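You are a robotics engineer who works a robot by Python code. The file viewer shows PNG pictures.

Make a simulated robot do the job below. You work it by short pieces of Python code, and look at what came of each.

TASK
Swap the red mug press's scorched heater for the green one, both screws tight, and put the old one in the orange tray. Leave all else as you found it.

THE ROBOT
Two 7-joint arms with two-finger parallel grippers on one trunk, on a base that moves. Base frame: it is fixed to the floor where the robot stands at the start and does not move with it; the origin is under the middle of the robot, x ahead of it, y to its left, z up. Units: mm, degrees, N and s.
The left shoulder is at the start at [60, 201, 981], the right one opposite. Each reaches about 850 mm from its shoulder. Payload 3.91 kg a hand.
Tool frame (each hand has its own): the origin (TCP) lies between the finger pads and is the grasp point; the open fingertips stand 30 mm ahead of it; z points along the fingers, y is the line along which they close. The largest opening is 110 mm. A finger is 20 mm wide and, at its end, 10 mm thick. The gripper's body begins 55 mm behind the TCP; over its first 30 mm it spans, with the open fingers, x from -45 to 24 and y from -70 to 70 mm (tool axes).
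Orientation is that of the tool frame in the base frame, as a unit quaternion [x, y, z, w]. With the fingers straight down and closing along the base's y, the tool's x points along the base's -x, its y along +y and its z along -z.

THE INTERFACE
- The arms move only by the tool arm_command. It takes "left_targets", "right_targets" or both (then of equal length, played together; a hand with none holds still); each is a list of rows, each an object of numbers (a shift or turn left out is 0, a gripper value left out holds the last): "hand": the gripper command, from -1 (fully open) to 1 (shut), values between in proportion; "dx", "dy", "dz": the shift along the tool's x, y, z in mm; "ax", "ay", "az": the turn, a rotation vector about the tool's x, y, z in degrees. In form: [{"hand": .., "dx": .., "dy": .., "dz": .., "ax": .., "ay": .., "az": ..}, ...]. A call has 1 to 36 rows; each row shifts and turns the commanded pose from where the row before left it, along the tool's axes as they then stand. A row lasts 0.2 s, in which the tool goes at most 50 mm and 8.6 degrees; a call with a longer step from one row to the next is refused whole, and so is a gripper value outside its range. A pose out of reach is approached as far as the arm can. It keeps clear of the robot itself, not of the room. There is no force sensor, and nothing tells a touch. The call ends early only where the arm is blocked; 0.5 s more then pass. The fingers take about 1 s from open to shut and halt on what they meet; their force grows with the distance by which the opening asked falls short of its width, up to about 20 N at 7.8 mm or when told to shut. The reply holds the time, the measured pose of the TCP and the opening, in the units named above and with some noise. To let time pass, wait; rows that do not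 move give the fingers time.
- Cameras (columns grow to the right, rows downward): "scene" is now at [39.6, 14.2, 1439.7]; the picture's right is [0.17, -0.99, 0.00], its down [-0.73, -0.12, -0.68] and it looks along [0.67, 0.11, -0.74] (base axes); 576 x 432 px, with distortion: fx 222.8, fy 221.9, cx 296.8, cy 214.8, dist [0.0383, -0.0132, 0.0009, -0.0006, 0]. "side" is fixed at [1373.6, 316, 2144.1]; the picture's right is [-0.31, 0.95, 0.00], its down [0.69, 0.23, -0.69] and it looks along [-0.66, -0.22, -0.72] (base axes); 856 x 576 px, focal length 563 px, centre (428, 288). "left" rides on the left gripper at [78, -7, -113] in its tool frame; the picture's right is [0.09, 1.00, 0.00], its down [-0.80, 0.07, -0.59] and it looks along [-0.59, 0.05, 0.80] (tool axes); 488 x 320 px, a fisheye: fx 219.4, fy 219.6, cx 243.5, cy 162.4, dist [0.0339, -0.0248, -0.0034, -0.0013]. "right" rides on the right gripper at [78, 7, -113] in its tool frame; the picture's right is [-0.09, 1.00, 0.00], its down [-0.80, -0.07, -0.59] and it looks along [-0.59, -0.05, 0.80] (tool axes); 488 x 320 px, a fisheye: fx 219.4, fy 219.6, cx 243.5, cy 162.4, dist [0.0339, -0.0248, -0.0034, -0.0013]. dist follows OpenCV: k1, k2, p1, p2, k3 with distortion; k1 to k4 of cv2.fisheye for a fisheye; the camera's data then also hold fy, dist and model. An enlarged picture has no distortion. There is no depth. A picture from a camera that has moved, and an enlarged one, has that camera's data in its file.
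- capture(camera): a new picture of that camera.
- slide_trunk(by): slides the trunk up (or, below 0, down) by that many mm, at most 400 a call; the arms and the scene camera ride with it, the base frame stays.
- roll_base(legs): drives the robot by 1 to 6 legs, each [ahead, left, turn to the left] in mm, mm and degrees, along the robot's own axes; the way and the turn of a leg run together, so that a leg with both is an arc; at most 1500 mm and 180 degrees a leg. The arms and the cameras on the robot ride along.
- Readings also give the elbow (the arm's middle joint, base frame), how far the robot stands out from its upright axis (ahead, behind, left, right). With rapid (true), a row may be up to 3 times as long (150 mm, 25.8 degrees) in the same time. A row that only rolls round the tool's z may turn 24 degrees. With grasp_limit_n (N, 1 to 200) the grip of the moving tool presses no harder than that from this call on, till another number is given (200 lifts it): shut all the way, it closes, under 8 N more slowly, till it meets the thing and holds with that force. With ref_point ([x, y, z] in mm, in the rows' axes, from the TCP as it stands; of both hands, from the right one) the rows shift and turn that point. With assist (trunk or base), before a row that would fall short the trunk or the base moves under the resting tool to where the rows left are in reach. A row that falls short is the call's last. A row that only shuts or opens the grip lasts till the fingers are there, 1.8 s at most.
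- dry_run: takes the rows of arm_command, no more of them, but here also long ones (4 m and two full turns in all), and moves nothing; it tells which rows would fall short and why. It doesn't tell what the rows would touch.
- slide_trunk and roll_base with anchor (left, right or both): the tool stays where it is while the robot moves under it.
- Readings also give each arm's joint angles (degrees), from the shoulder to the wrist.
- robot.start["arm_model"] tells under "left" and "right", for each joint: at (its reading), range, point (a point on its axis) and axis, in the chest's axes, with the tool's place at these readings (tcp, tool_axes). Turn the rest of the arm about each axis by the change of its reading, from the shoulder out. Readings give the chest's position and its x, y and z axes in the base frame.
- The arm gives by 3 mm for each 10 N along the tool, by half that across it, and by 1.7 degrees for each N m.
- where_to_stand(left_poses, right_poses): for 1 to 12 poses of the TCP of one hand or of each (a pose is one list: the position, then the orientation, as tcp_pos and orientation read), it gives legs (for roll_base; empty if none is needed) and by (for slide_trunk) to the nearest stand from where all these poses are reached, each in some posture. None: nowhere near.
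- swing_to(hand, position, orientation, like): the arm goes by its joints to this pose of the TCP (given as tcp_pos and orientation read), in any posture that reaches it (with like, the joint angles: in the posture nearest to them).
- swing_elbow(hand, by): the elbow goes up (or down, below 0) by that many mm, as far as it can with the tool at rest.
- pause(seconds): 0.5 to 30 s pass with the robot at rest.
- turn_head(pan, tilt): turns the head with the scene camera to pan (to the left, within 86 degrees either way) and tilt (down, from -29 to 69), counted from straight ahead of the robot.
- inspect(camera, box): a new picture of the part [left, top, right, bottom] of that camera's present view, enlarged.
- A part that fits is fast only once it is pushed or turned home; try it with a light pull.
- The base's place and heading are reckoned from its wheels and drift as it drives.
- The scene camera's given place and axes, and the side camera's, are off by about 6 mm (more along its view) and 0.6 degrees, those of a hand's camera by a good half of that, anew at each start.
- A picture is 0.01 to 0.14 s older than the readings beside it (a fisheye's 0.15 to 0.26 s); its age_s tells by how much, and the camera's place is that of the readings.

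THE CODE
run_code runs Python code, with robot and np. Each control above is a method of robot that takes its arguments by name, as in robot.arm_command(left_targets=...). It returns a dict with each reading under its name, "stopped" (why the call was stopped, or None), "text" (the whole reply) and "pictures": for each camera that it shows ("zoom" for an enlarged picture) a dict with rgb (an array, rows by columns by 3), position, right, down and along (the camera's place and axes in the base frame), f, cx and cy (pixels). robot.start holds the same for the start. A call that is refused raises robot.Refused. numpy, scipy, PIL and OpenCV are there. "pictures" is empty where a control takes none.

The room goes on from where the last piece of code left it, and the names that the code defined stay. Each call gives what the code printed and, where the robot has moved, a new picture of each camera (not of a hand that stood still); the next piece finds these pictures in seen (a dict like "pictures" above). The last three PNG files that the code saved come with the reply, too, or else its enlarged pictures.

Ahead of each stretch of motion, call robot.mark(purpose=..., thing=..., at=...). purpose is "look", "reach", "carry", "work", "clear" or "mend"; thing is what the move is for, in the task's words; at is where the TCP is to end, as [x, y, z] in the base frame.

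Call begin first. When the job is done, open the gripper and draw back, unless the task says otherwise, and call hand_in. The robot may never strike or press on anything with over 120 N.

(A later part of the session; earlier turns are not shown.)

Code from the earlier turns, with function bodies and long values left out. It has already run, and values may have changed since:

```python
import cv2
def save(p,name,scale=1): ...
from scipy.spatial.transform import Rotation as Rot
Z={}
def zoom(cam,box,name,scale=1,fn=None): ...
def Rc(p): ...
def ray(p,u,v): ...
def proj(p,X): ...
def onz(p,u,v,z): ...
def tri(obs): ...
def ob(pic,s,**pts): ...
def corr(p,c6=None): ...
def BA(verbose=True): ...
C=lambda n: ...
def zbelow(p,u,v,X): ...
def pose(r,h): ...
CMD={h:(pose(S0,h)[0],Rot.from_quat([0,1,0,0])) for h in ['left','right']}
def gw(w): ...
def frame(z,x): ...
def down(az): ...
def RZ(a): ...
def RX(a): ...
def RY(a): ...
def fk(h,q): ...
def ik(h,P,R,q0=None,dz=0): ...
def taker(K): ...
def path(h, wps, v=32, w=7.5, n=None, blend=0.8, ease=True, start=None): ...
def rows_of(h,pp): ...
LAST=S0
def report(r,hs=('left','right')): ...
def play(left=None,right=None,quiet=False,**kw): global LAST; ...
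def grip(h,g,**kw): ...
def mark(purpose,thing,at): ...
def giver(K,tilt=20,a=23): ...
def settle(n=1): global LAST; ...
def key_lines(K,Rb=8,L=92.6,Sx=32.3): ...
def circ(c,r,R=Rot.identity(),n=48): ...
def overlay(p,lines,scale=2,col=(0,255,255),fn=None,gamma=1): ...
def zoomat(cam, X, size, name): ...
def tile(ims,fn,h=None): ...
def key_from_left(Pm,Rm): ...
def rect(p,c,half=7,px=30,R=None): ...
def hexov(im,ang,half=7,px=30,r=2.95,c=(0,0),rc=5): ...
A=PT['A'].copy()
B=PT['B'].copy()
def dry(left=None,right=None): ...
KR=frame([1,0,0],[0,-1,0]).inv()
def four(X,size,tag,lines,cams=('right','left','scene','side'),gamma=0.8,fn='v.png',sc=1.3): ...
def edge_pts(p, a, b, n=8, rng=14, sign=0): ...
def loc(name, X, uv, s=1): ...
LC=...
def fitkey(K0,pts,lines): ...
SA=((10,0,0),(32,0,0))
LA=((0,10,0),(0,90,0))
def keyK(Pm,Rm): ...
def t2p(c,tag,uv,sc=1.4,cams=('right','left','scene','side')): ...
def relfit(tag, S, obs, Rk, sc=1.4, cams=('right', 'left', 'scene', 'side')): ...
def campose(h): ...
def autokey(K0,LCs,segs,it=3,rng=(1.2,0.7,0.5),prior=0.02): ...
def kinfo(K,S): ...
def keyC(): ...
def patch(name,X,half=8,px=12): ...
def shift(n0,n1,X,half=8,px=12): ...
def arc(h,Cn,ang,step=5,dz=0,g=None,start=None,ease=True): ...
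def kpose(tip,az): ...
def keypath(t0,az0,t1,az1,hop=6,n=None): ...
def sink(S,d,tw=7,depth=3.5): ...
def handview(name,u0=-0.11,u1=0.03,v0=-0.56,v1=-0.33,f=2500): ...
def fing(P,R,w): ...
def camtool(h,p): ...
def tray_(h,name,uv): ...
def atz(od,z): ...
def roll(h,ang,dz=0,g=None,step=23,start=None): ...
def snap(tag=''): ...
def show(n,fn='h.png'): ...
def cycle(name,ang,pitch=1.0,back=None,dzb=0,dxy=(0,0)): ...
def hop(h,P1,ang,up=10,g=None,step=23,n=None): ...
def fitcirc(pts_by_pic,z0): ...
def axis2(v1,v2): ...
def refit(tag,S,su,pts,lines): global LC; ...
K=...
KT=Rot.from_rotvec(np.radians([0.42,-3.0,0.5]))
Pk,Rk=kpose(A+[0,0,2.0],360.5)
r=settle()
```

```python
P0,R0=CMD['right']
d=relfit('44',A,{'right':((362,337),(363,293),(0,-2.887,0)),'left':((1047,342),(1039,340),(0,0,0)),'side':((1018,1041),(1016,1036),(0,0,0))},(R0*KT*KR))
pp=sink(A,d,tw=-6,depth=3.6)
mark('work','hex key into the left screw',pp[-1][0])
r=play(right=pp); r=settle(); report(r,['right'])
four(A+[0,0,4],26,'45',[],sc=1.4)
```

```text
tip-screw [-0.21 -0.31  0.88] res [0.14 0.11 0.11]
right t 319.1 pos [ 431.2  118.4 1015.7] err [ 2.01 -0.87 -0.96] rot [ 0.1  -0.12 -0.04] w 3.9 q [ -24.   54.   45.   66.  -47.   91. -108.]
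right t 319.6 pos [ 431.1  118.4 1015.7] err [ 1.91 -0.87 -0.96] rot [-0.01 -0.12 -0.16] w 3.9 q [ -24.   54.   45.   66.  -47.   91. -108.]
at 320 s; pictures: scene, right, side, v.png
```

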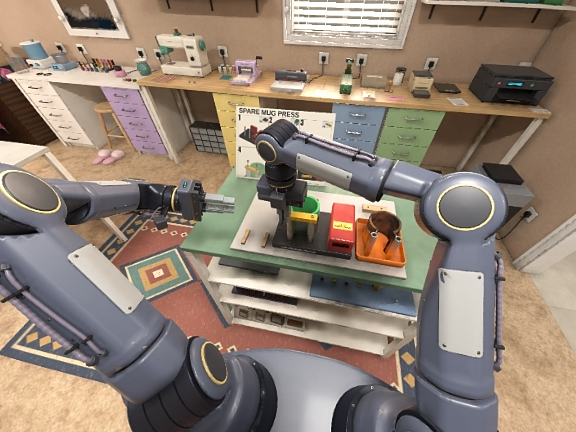

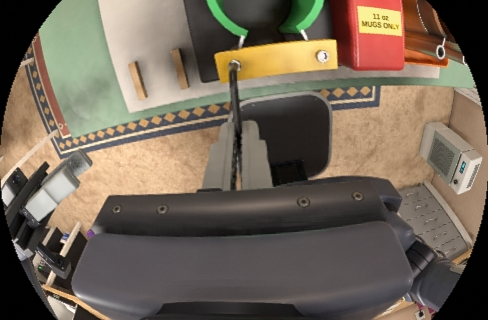

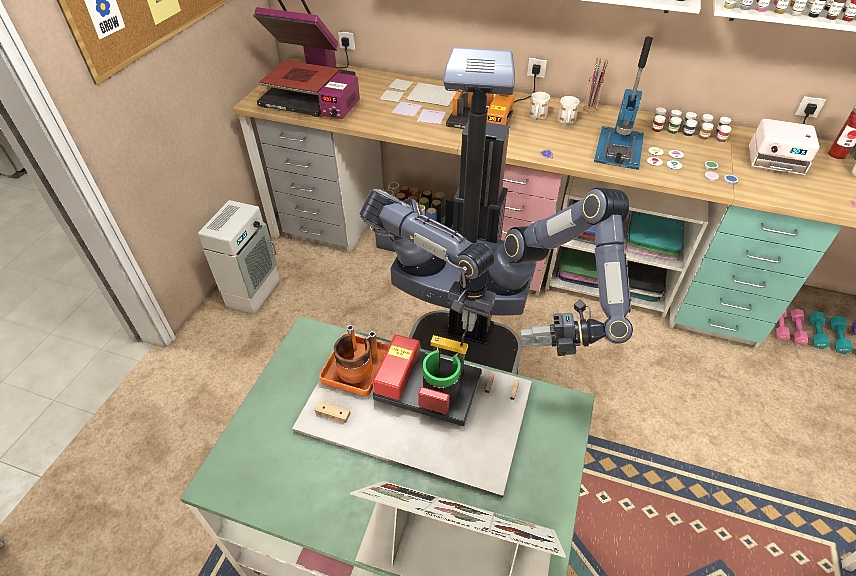

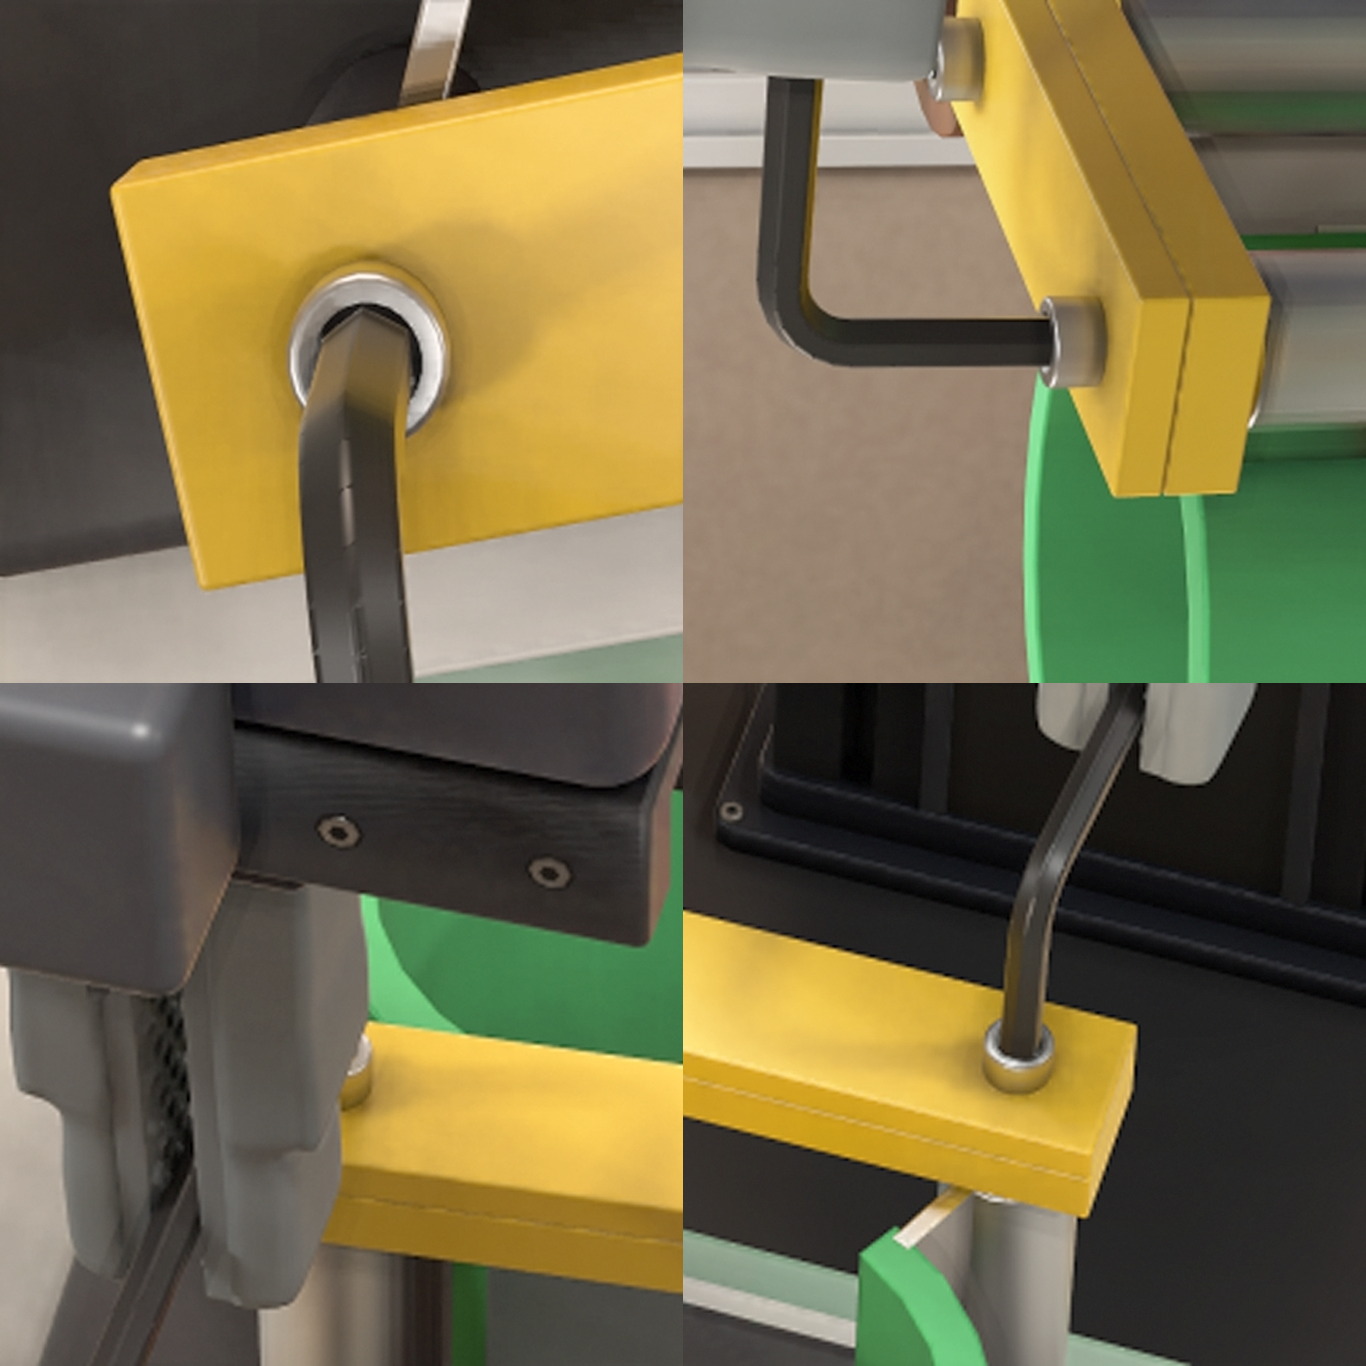

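```python
def load(r,S):
    P,R=pose(r,'right');Pc,Rq=CMD['right'];u=(Pc-S);u[2]=0;u/=np.linalg.norm(u);t=np.cross([0,0,1],u)
    return (P-Pc)@t,np.degrees((R*Rq.inv()).as_rotvec())[2],r['right_grip_width'],(P-Pc)[2]
def az_cmd():
    x=(CMD['right'][1]*KT).apply([1,0,0]);return np.degrees(np.arctan2(x[1],x[0]))%360
HV=[]
def hv(tag):
    p=robot.inspect(camera='right',box=[204,45,264,105])['pictures']['zoom'];p['cam']='right';Z['hv']=p
    im=handview('hv',-0.09,0.01,-0.55,-0.25,f=2000);cv2.putText(im,tag,(5,20),0,0.6,(255,0,0),2);HV.append(im)
def tighten(S,n,step=5,lim=1.8,base=None):
    b=base or load(LAST,S)
    for i in range(n):
        r=play(right=arc('right',S,-step,2.6,dz=-0.02,ease=False),quiet=True); l=load(r,S); hv('%.0f'%az_cmd())
        print('az %.1f lag %.2f rot %.2f w %.1f z %.1f'%(az_cmd(),l[0]-b[0],l[1]-b[1],l[2],l[3]),r['stopped'])
        if l[0]-b[0]>lim or l[1]-b[1]>0.7 or l[2]>b[2]+0.3 or r['stopped']: break
    return b
hv('start'); mark('work','tighten the left screw',arc('right',A,-25)[-1][0])
bA=tighten(A,4)
r=settle(); print(load(r,A),bA); hv('settled'); tile(HV[-6:],'a.png')
four(A+[0,0,4],26,'46',[],sc=1.4)
```

```text
az 349.5 lag -0.84 rot 0.05 w 3.9 z -1.1 None
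az 344.5 lag -0.63 rot 0.31 w 4.0 z -0.5 None
az 339.5 lag -0.03 rot 0.33 w 4.0 z 0.3 None
az 334.5 lag -1.02 rot 0.67 w 4.0 z 0.7 None
(np.float64(-0.4235277431199157), np.float64(0.39679746606202404), 4.0, np.float64(0.7224588231752023)) (np.float64(0.6844953226710221), np.float64(-0.15796548965232768), 3.9, np.float64(-0.9575411768237245))
at 323 s; pictures: scene, right, side, a.png, v.png
```

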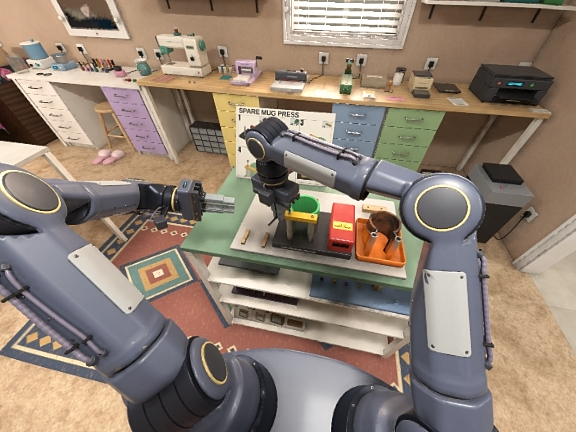

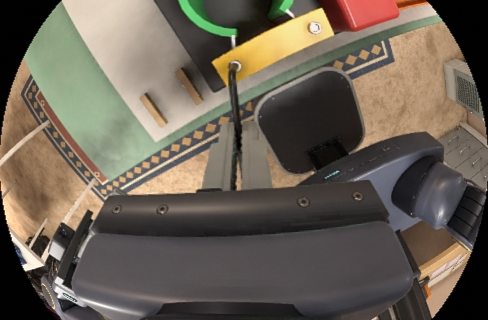

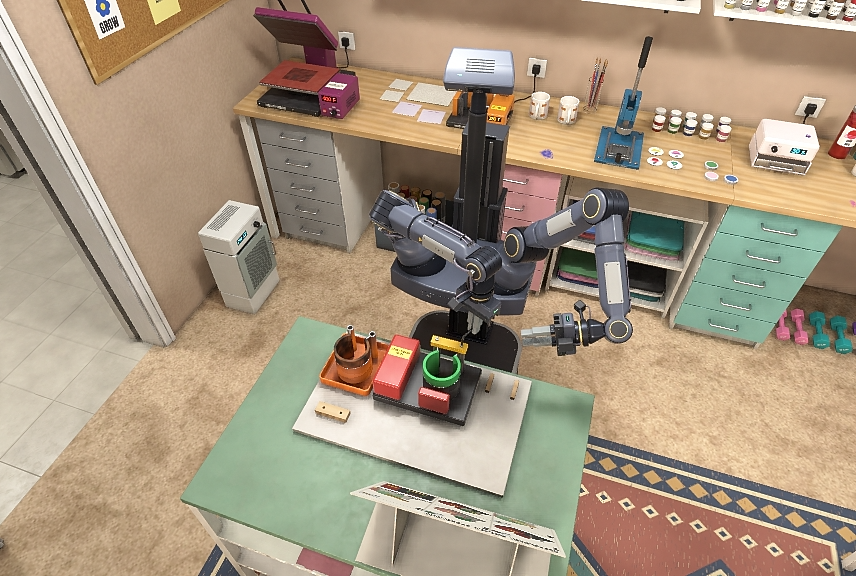

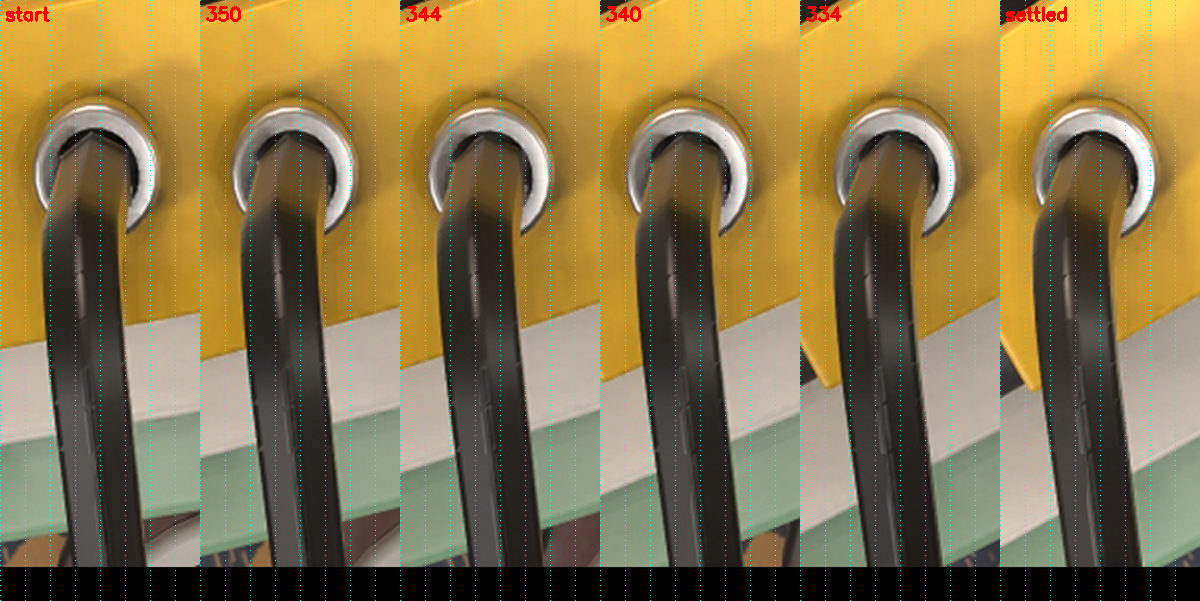

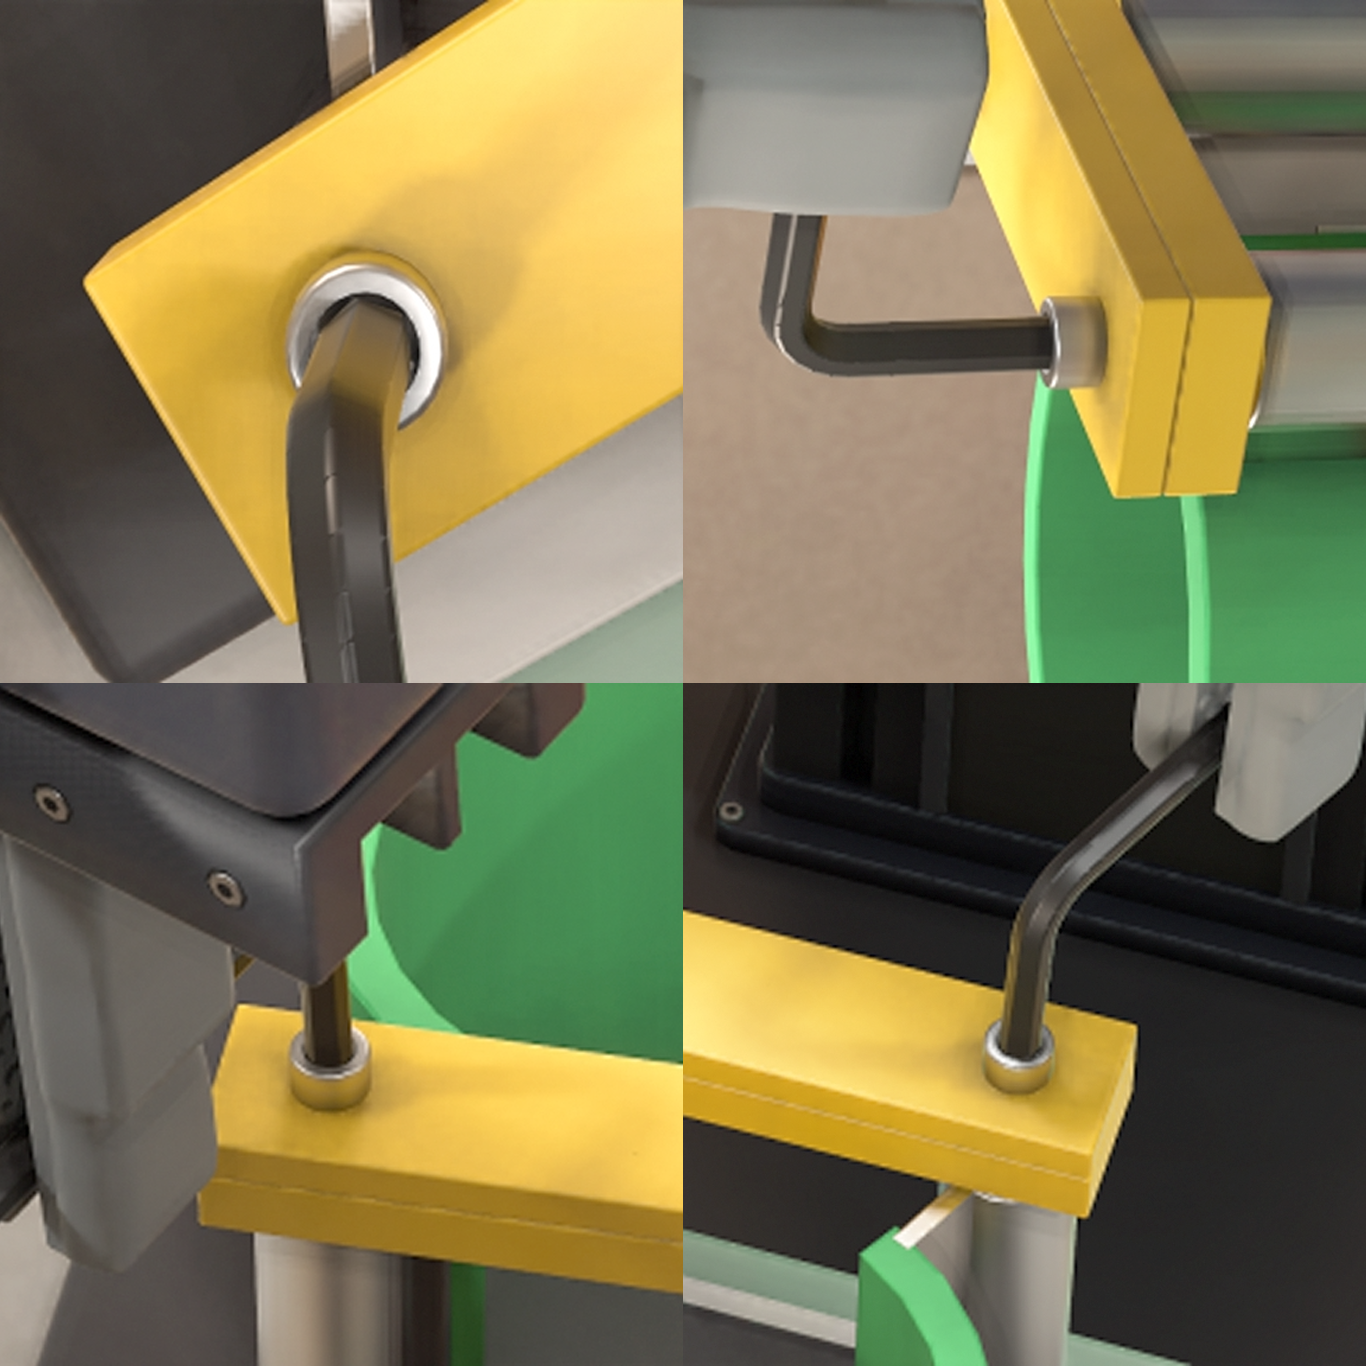

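```python
def keyaz(S,tag):
    # key's long arm against the bar, both seen in the right hand's camera
    p=robot.inspect(camera='right',box=[194,25,284,115])['pictures']['zoom'];p['cam']='right';Z['ka']=p;q=C('ka')
    g=p['rgb'].astype(float);dark=(g.max(2)<150)&(np.abs(g[...,0]-g[...,2])<28)
    K=keyC();pts=[]
    for t in np.linspace(14,33,10):
        X=K[0]+K[1].apply([0,t,0]);a=proj(q,X+K[1].apply([0,0,2.5]));b=proj(q,X-K[1].apply([0,0,2.5]));c=(a+b)/2
        row=cv2.GaussianBlur(g,(0,0),1)[int(c[1])];dd=np.linalg.norm(np.gradient(row,axis=0),axis=1);hw=abs(a[0]-b[0])/2
        best=max(((dd[int(u-hw*k)]+dd[int(u+hw*k)],u) for u in np.arange(c[0]-22,c[0]+22,0.5) for k in (1,1.04,1.08)))[1]
        pts.append(onz(q,best+.5,int(c[1])+.5,X[2]))
    pts=np.array(pts);v=np.linalg.svd(pts[:,:2]-pts[:,:2].mean(0))[2][0];v=v*np.sign(v@(pts[0,:2]-pts[-1,:2]))
    print(tag,'cmd',round(az_cmd(),1),'key az',round(np.degrees(np.arctan2(v[1],v[0]))%360,1))
keyaz(A,'before')
for i in range(2):
    r=play(right=arc('right',A,-5,2.6,dz=-0.02,ease=False),quiet=True); r=settle(); print(np.array(load(r,A))); keyaz(A,i); hv('%.0f'%az_cmd())
    if r['right_grip_width']>4.5 or load(r,A)[0]>2.8: break
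tile(HV[-4:],'a.png')
four(A+[0,0,4],26,'47',[],sc=1.4)
```

```text
Traceback (most recent call last):
  File "code77", line 14, in <module>
    keyaz(A,'before')
    ~~~~~^^^^^^^^^^^^
  File "code77", line 9, in keyaz
    row=cv2.GaussianBlur(g,(0,0),1)[int(c[1])];dd=np.linalg.norm(np.gradient(row,axis=0),axis=1);hw=abs(a[0]-b[0])/2
        ~~~~~~~~~~~~~~~~~~~~~~~~~~~^^^^^^^^^^^
IndexError: index 491 is out of bounds for axis 0 with size 488
at 323 s; pictures: 755_zoom.png
```

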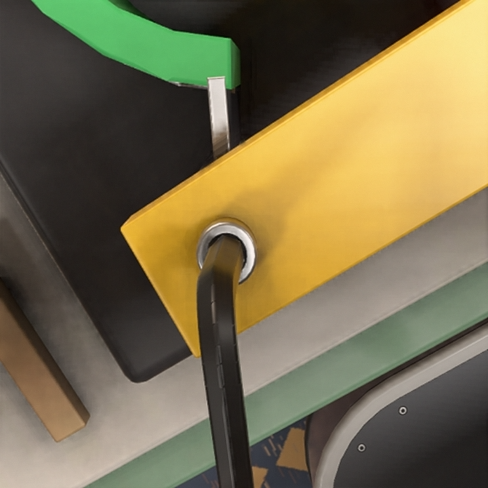

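```python
def keyaz(S,tag):
    p=robot.inspect(camera='right',box=[194,45,284,135])['pictures']['zoom'];p['cam']='right';Z['ka']=p;q=C('ka')
    g=cv2.GaussianBlur(p['rgb'].astype(float),(0,0),1);K=keyC();pts=[]
    for t in np.linspace(13,30,10):
        X=K[0]+K[1].apply([0,t,0]);a=proj(q,X+K[1].apply([0,0,2.5]));b=proj(q,X-K[1].apply([0,0,2.5]));c=(a+b)/2
        dd=np.linalg.norm(np.gradient(g[int(c[1])],axis=0),axis=1);hw=abs(a[0]-b[0])/2;xs=np.arange(len(dd))+.5
        best=max(((np.interp(u-hw*k,xs,dd)+np.interp(u+hw*k,xs,dd),u) for u in np.arange(c[0]-22,c[0]+22,0.25) for k in (0.97,1,1.04,1.08)))[1]
        pts.append(onz(q,best,int(c[1])+.5,X[2]))
    pts=np.array(pts);v=np.linalg.svd(pts[:,:2]-pts[:,:2].mean(0))[2][0];v=v*np.sign(v@(pts[0,:2]-pts[-1,:2]))
    print(tag,'cmd',round(az_cmd(),1),'key az',round(np.degrees(np.arctan2(v[1],v[0]))%360,1))
keyaz(A,'before')
for i in range(2):
    r=play(right=arc('right',A,-5,2.6,dz=-0.02,ease=False),quiet=True); r=settle(); print(np.array(load(r,A))); keyaz(A,i); hv('%.0f'%az_cmd())
    if r['right_grip_width']>4.5 or load(r,A)[0]>2.8: break
tile(HV[-4:],'a.png')
four(A+[0,0,4],26,'47',[],sc=1.4)
```

```text
before cmd 334.5 key az 336.5
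[ 0.05  0.31  4.3  -0.76]
0 cmd 329.5 key az 331.5
[-0.24  0.41  4.3  -0.54]
1 cmd 324.5 key az 326.7
at 325 s; pictures: scene, right, side, a.png, v.png
```

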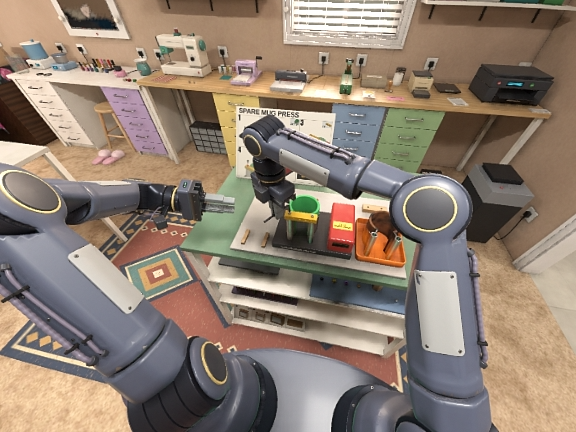

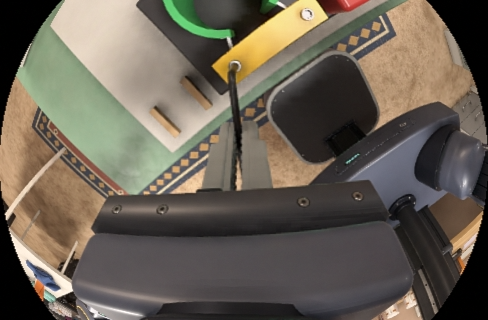

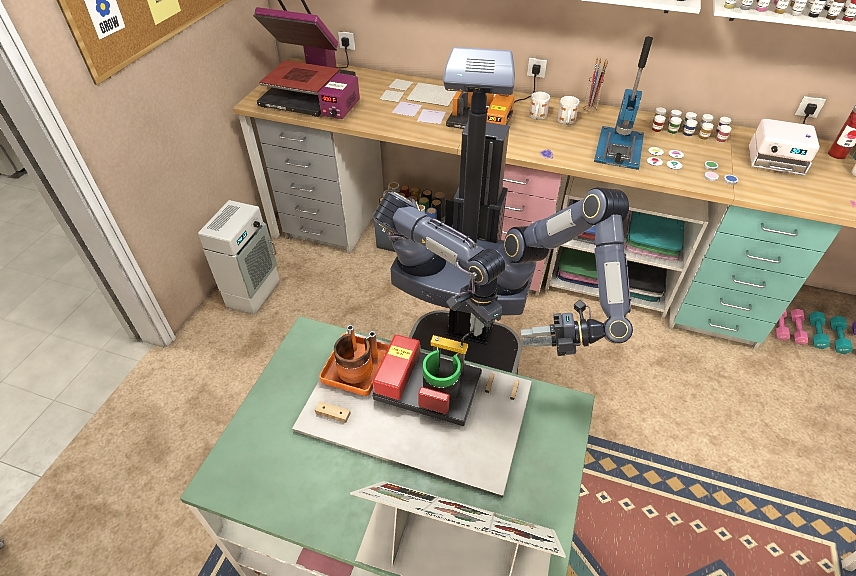

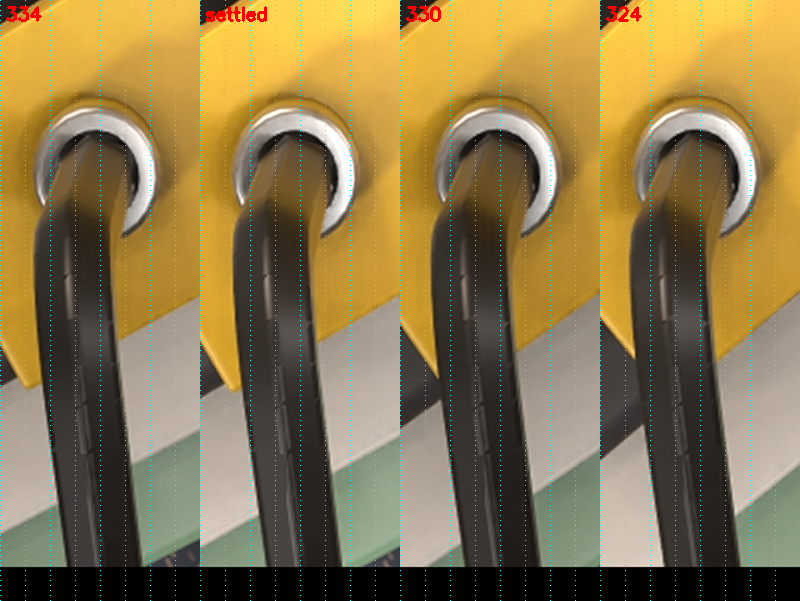

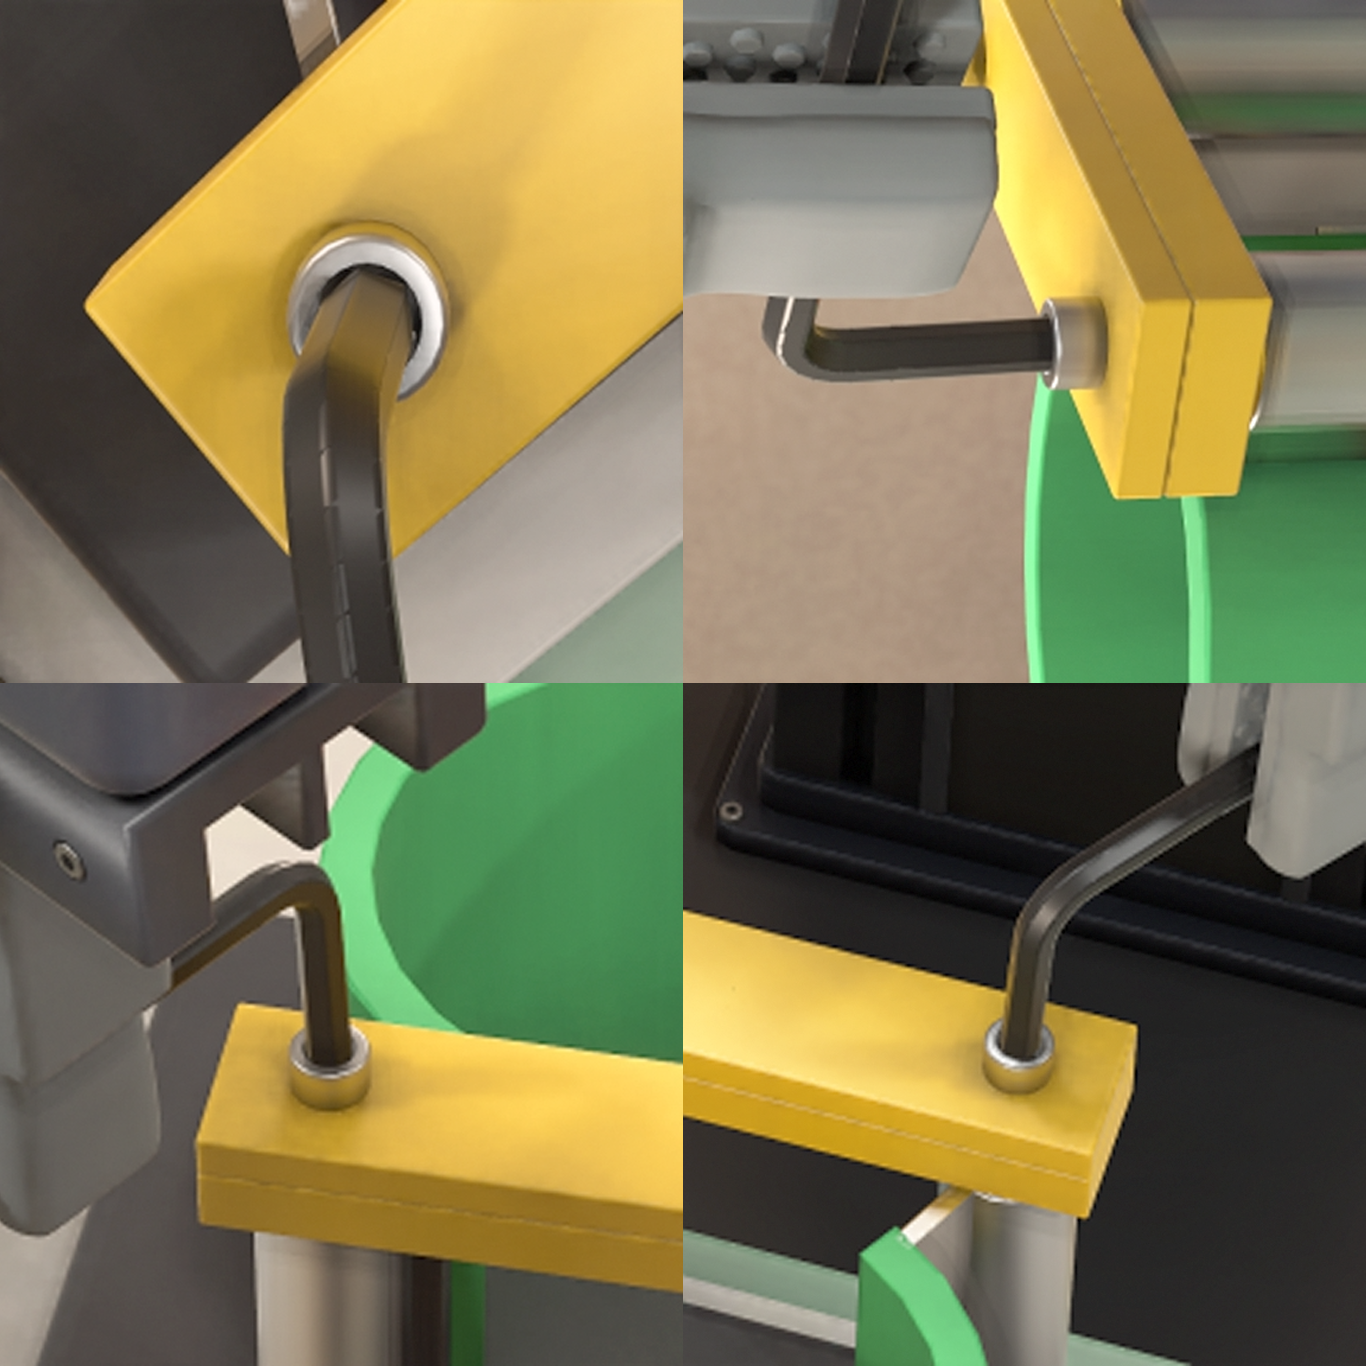

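```python
ims=[]
for t in ['45','46','47']:
    p=Z['right'+t]; u,v=t2p('right',t,{'45':(369,355),'46':(365,347),'47':(368,317)}[t]); X=onz(C('right'+t),u,v,A[2])
    ims.append((255*(rect('right'+t,X,6,50)/255.)**0.55).astype(np.uint8))
tile(ims,'a.png')
ims=[]
for t in ['45','46','47']:
    ims.append((255*(rect('side'+t,A,6,50)/255.)**0.6).astype(np.uint8))
tile(ims,'b.png')
```

```text
at 325 s; pictures: a.png, b.png
```

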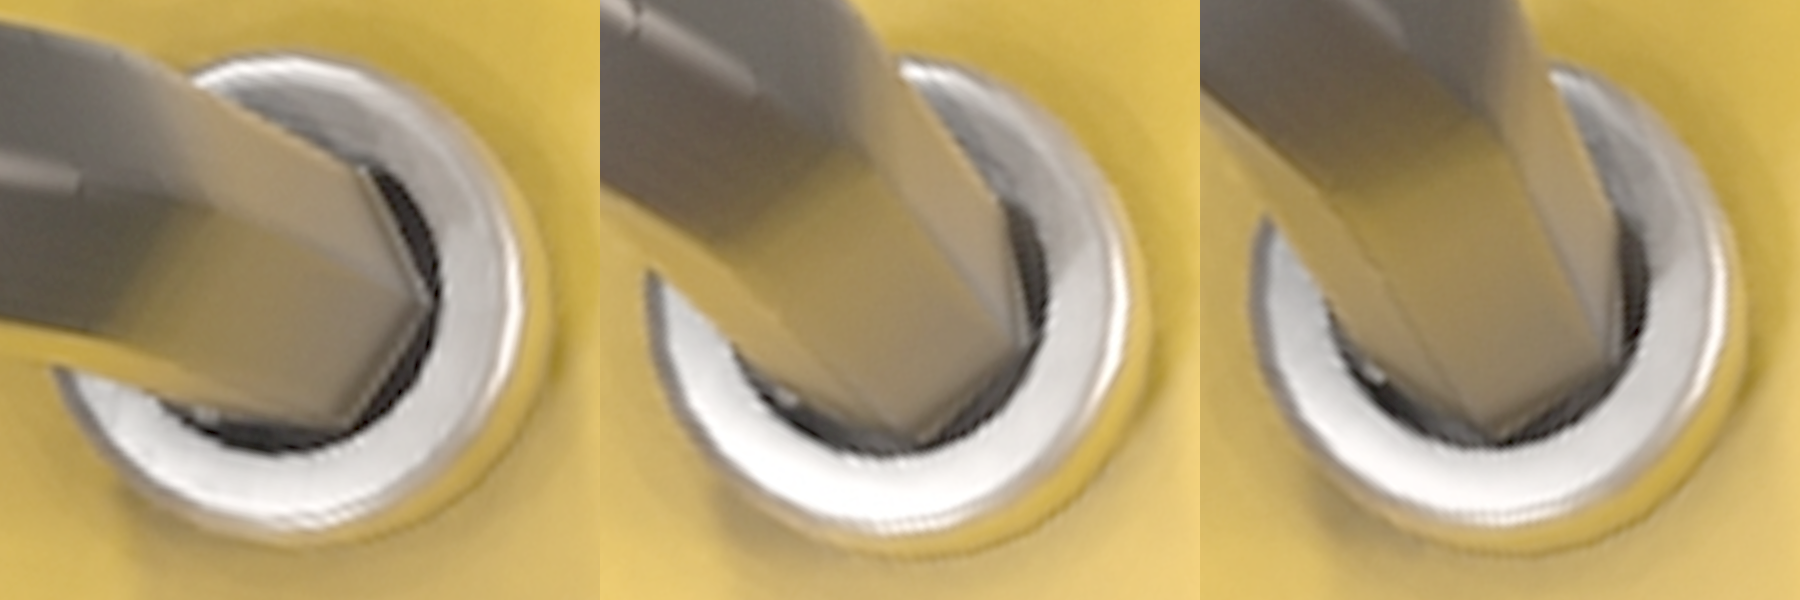

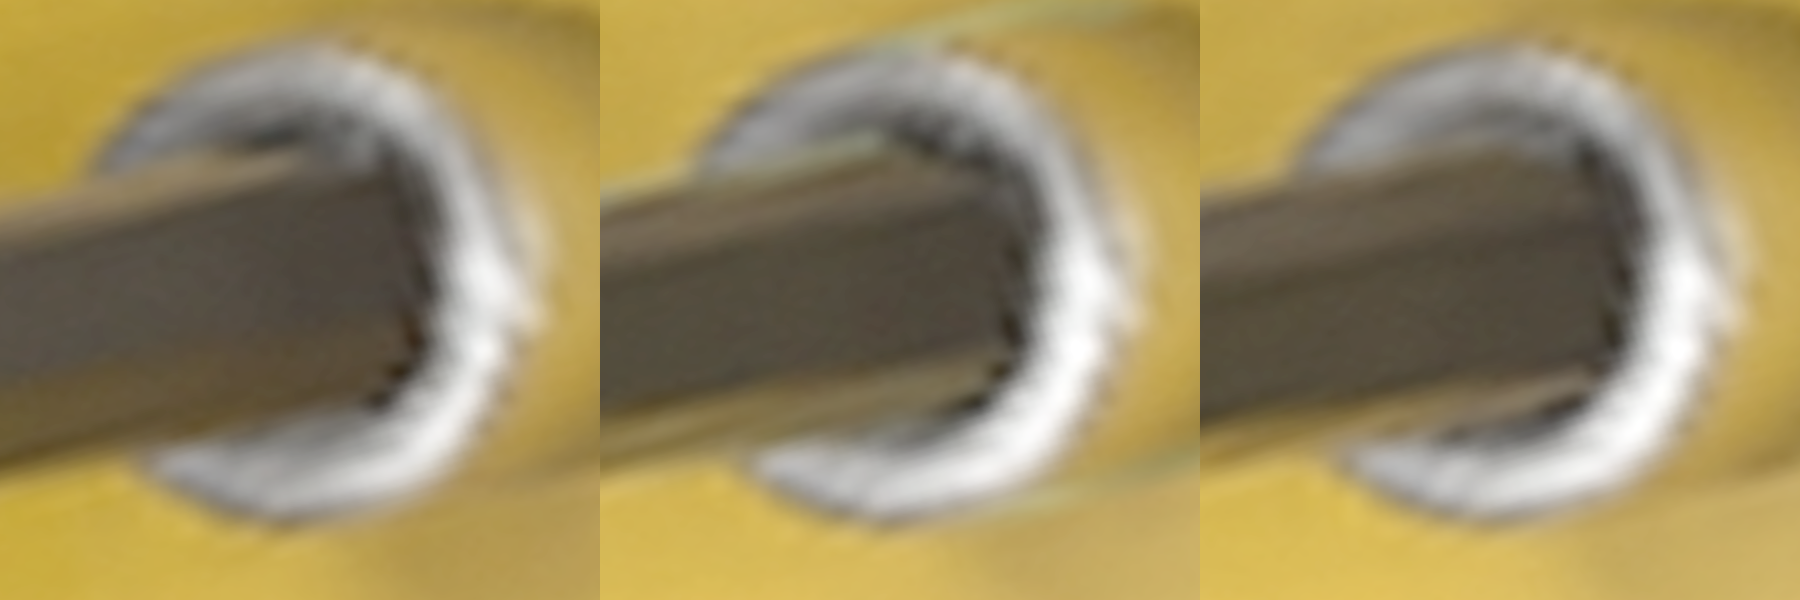

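```python
for i in range(3):
    r=play(right=arc('right',A,-6,3.1,dz=-0.02,ease=False),quiet=True); r=settle(); l=load(r,A); print(np.array(l)); keyaz(A,i); hv('%.0f'%az_cmd())
    if r['right_grip_width']>4.9 or l[0]>2.6: break
tile(HV[-5:],'a.png')
four(A+[0,0,4],26,'48',[],sc=1.4)
```

```text
[0.02 0.35 4.4  0.68]
0 cmd 318.5 key az 321.3
[ 0.66  0.58  4.4  -0.4 ]
1 cmd 312.5 key az 315.7
[-0.64  0.37  4.6  -1.58]
2 cmd 306.5 key az 302.9
at 329 s; pictures: scene, right, side, a.png, v.png
```

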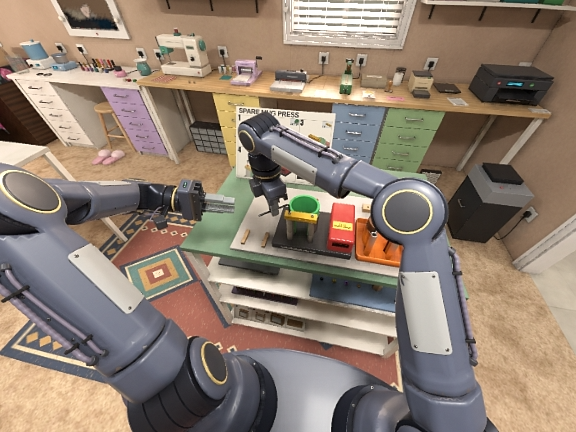

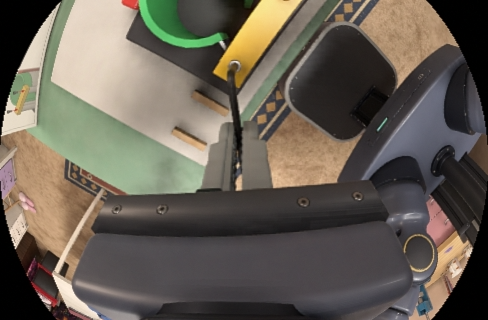

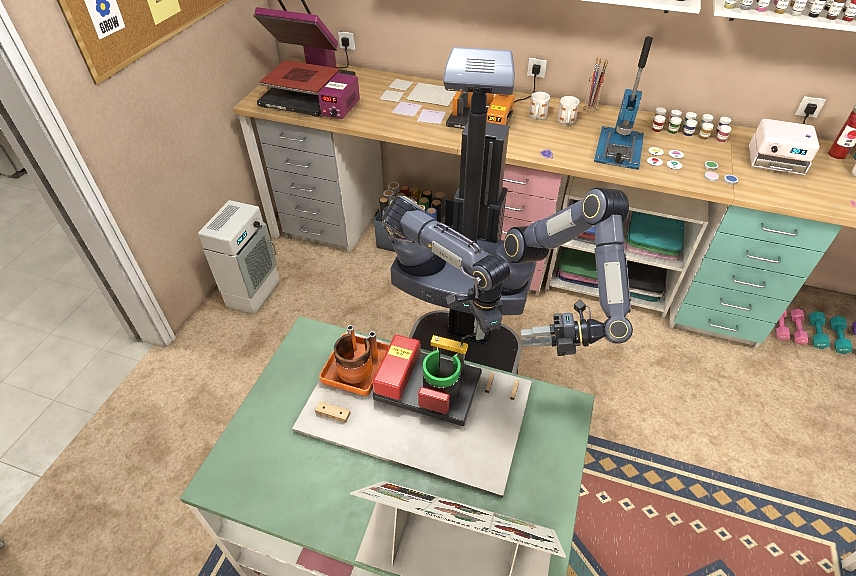

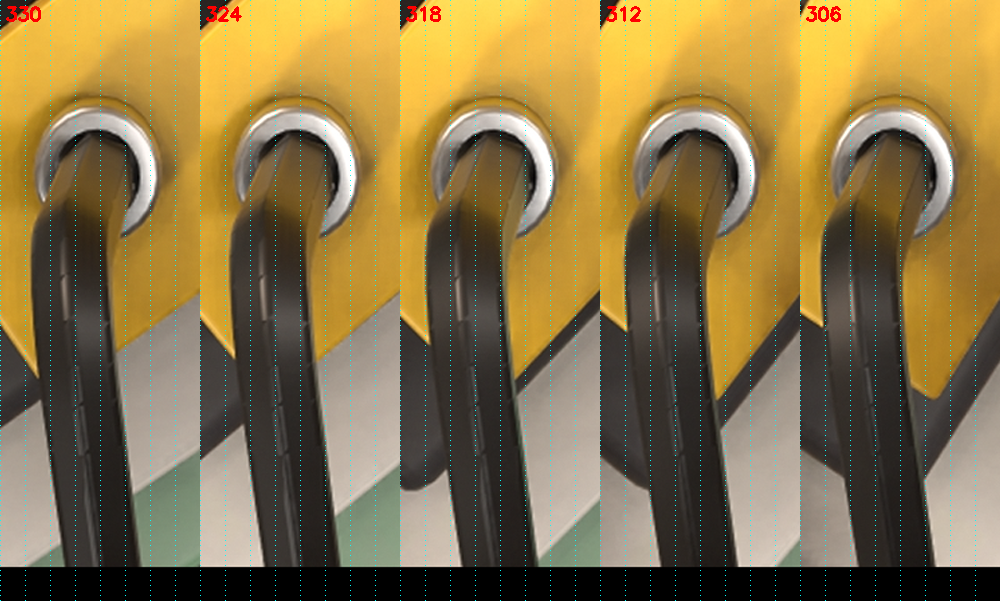

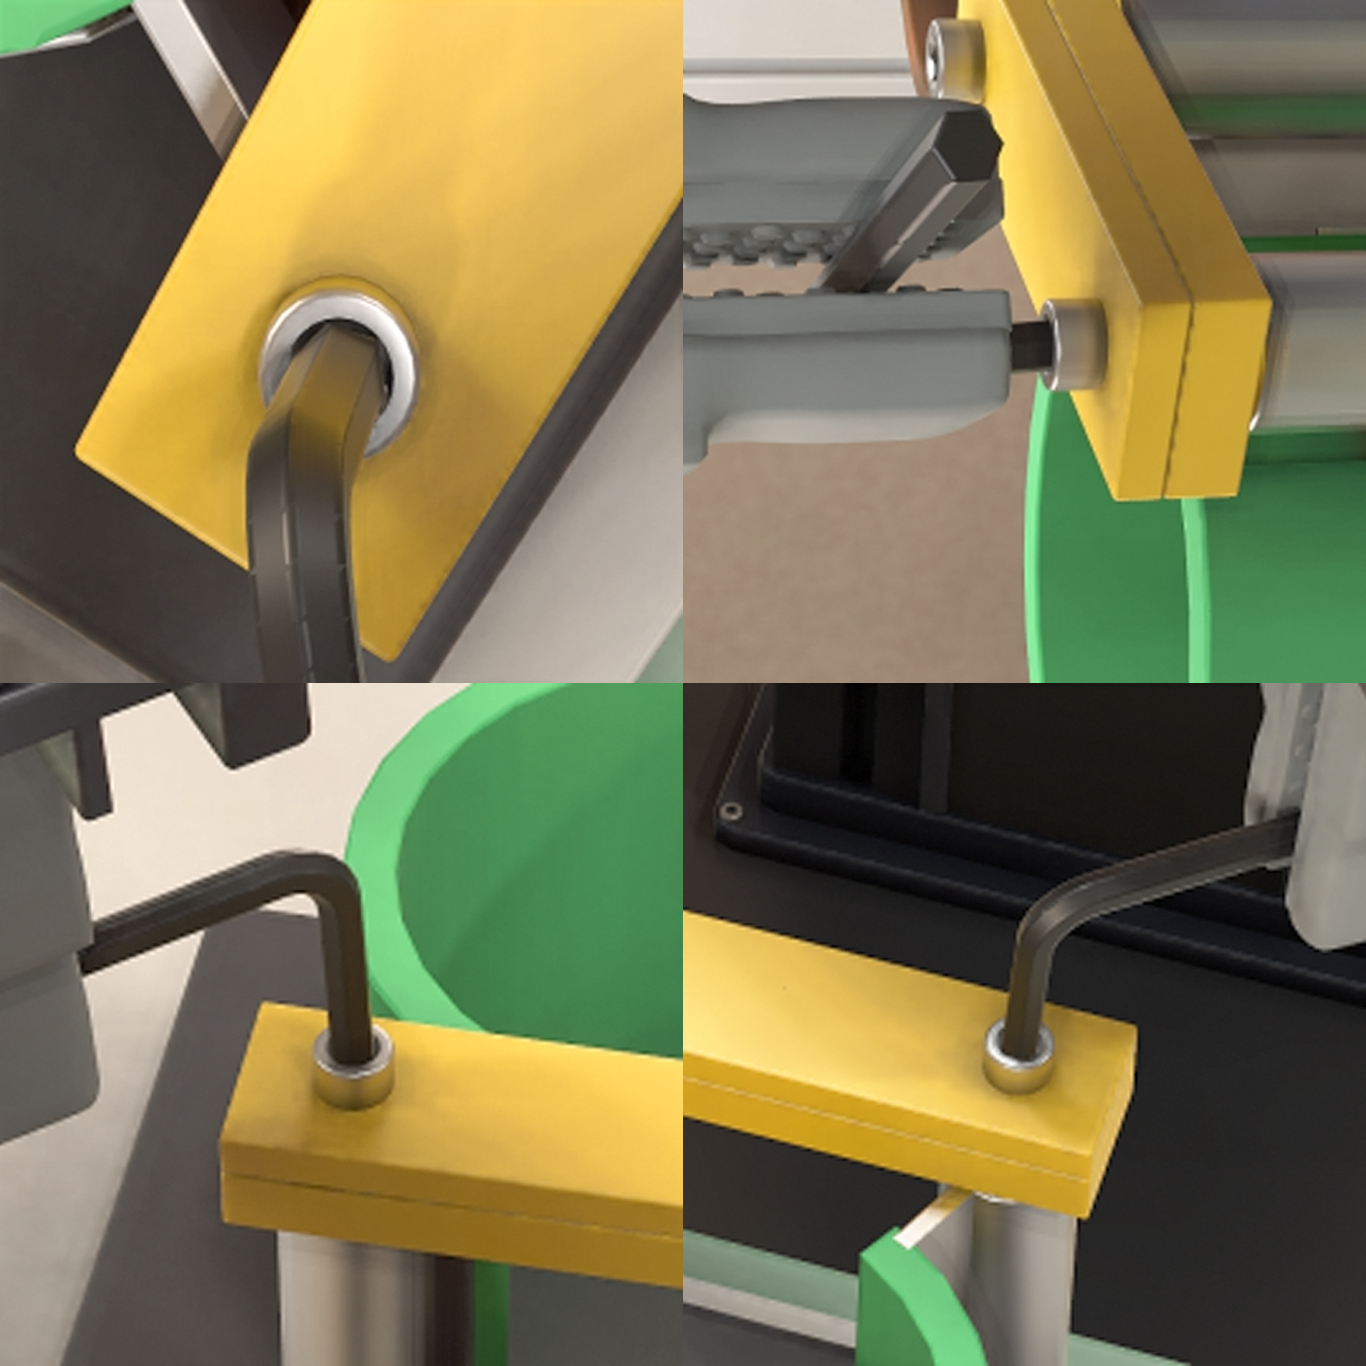

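```python
mark('clear','hex key out of the left screw',CMD['right'][0]+[0,0,11])
pp=arc('right',A,3.5,1.8,ease=False); P0,R0=pp[-1][:2]
pp+=[(P0+[0,0,z],R0,1) for z in (1.5,4,7,10,11)]
r=play(right=pp); r=settle(); report(r,['right'])
four(A+[0,0,4],26,'49',[],sc=1.4)
zoomat('left',B,24,'lB3'); zoomat('right',B,24,'rB3'); hv('free'); 
tile([hexov(rect('rB3',B,7,40),-19,7,40),hexov(rect('right49',A,7,40),-40,7,40),cv2.resize(HV[-1],(186,560))],'a.png')
```

```text
right t 330.6 pos [ 449.2  151.5 1026.4] err [ 2.14 -1.66 -1.08] rot [ 0.01 -0.36 -0.19] w 4.2 q [-33.  59.  36.  51. -43.  97. -69.]
right t 331.1 pos [ 449.2  151.4 1026.1] err [ 2.14 -1.76 -1.38] rot [-0.15 -0.16 -0.19] w 4.2 q [-33.  59.  36.  51. -43.  97. -69.]
at 331 s; pictures: scene, right, side, v.png, a.png
```

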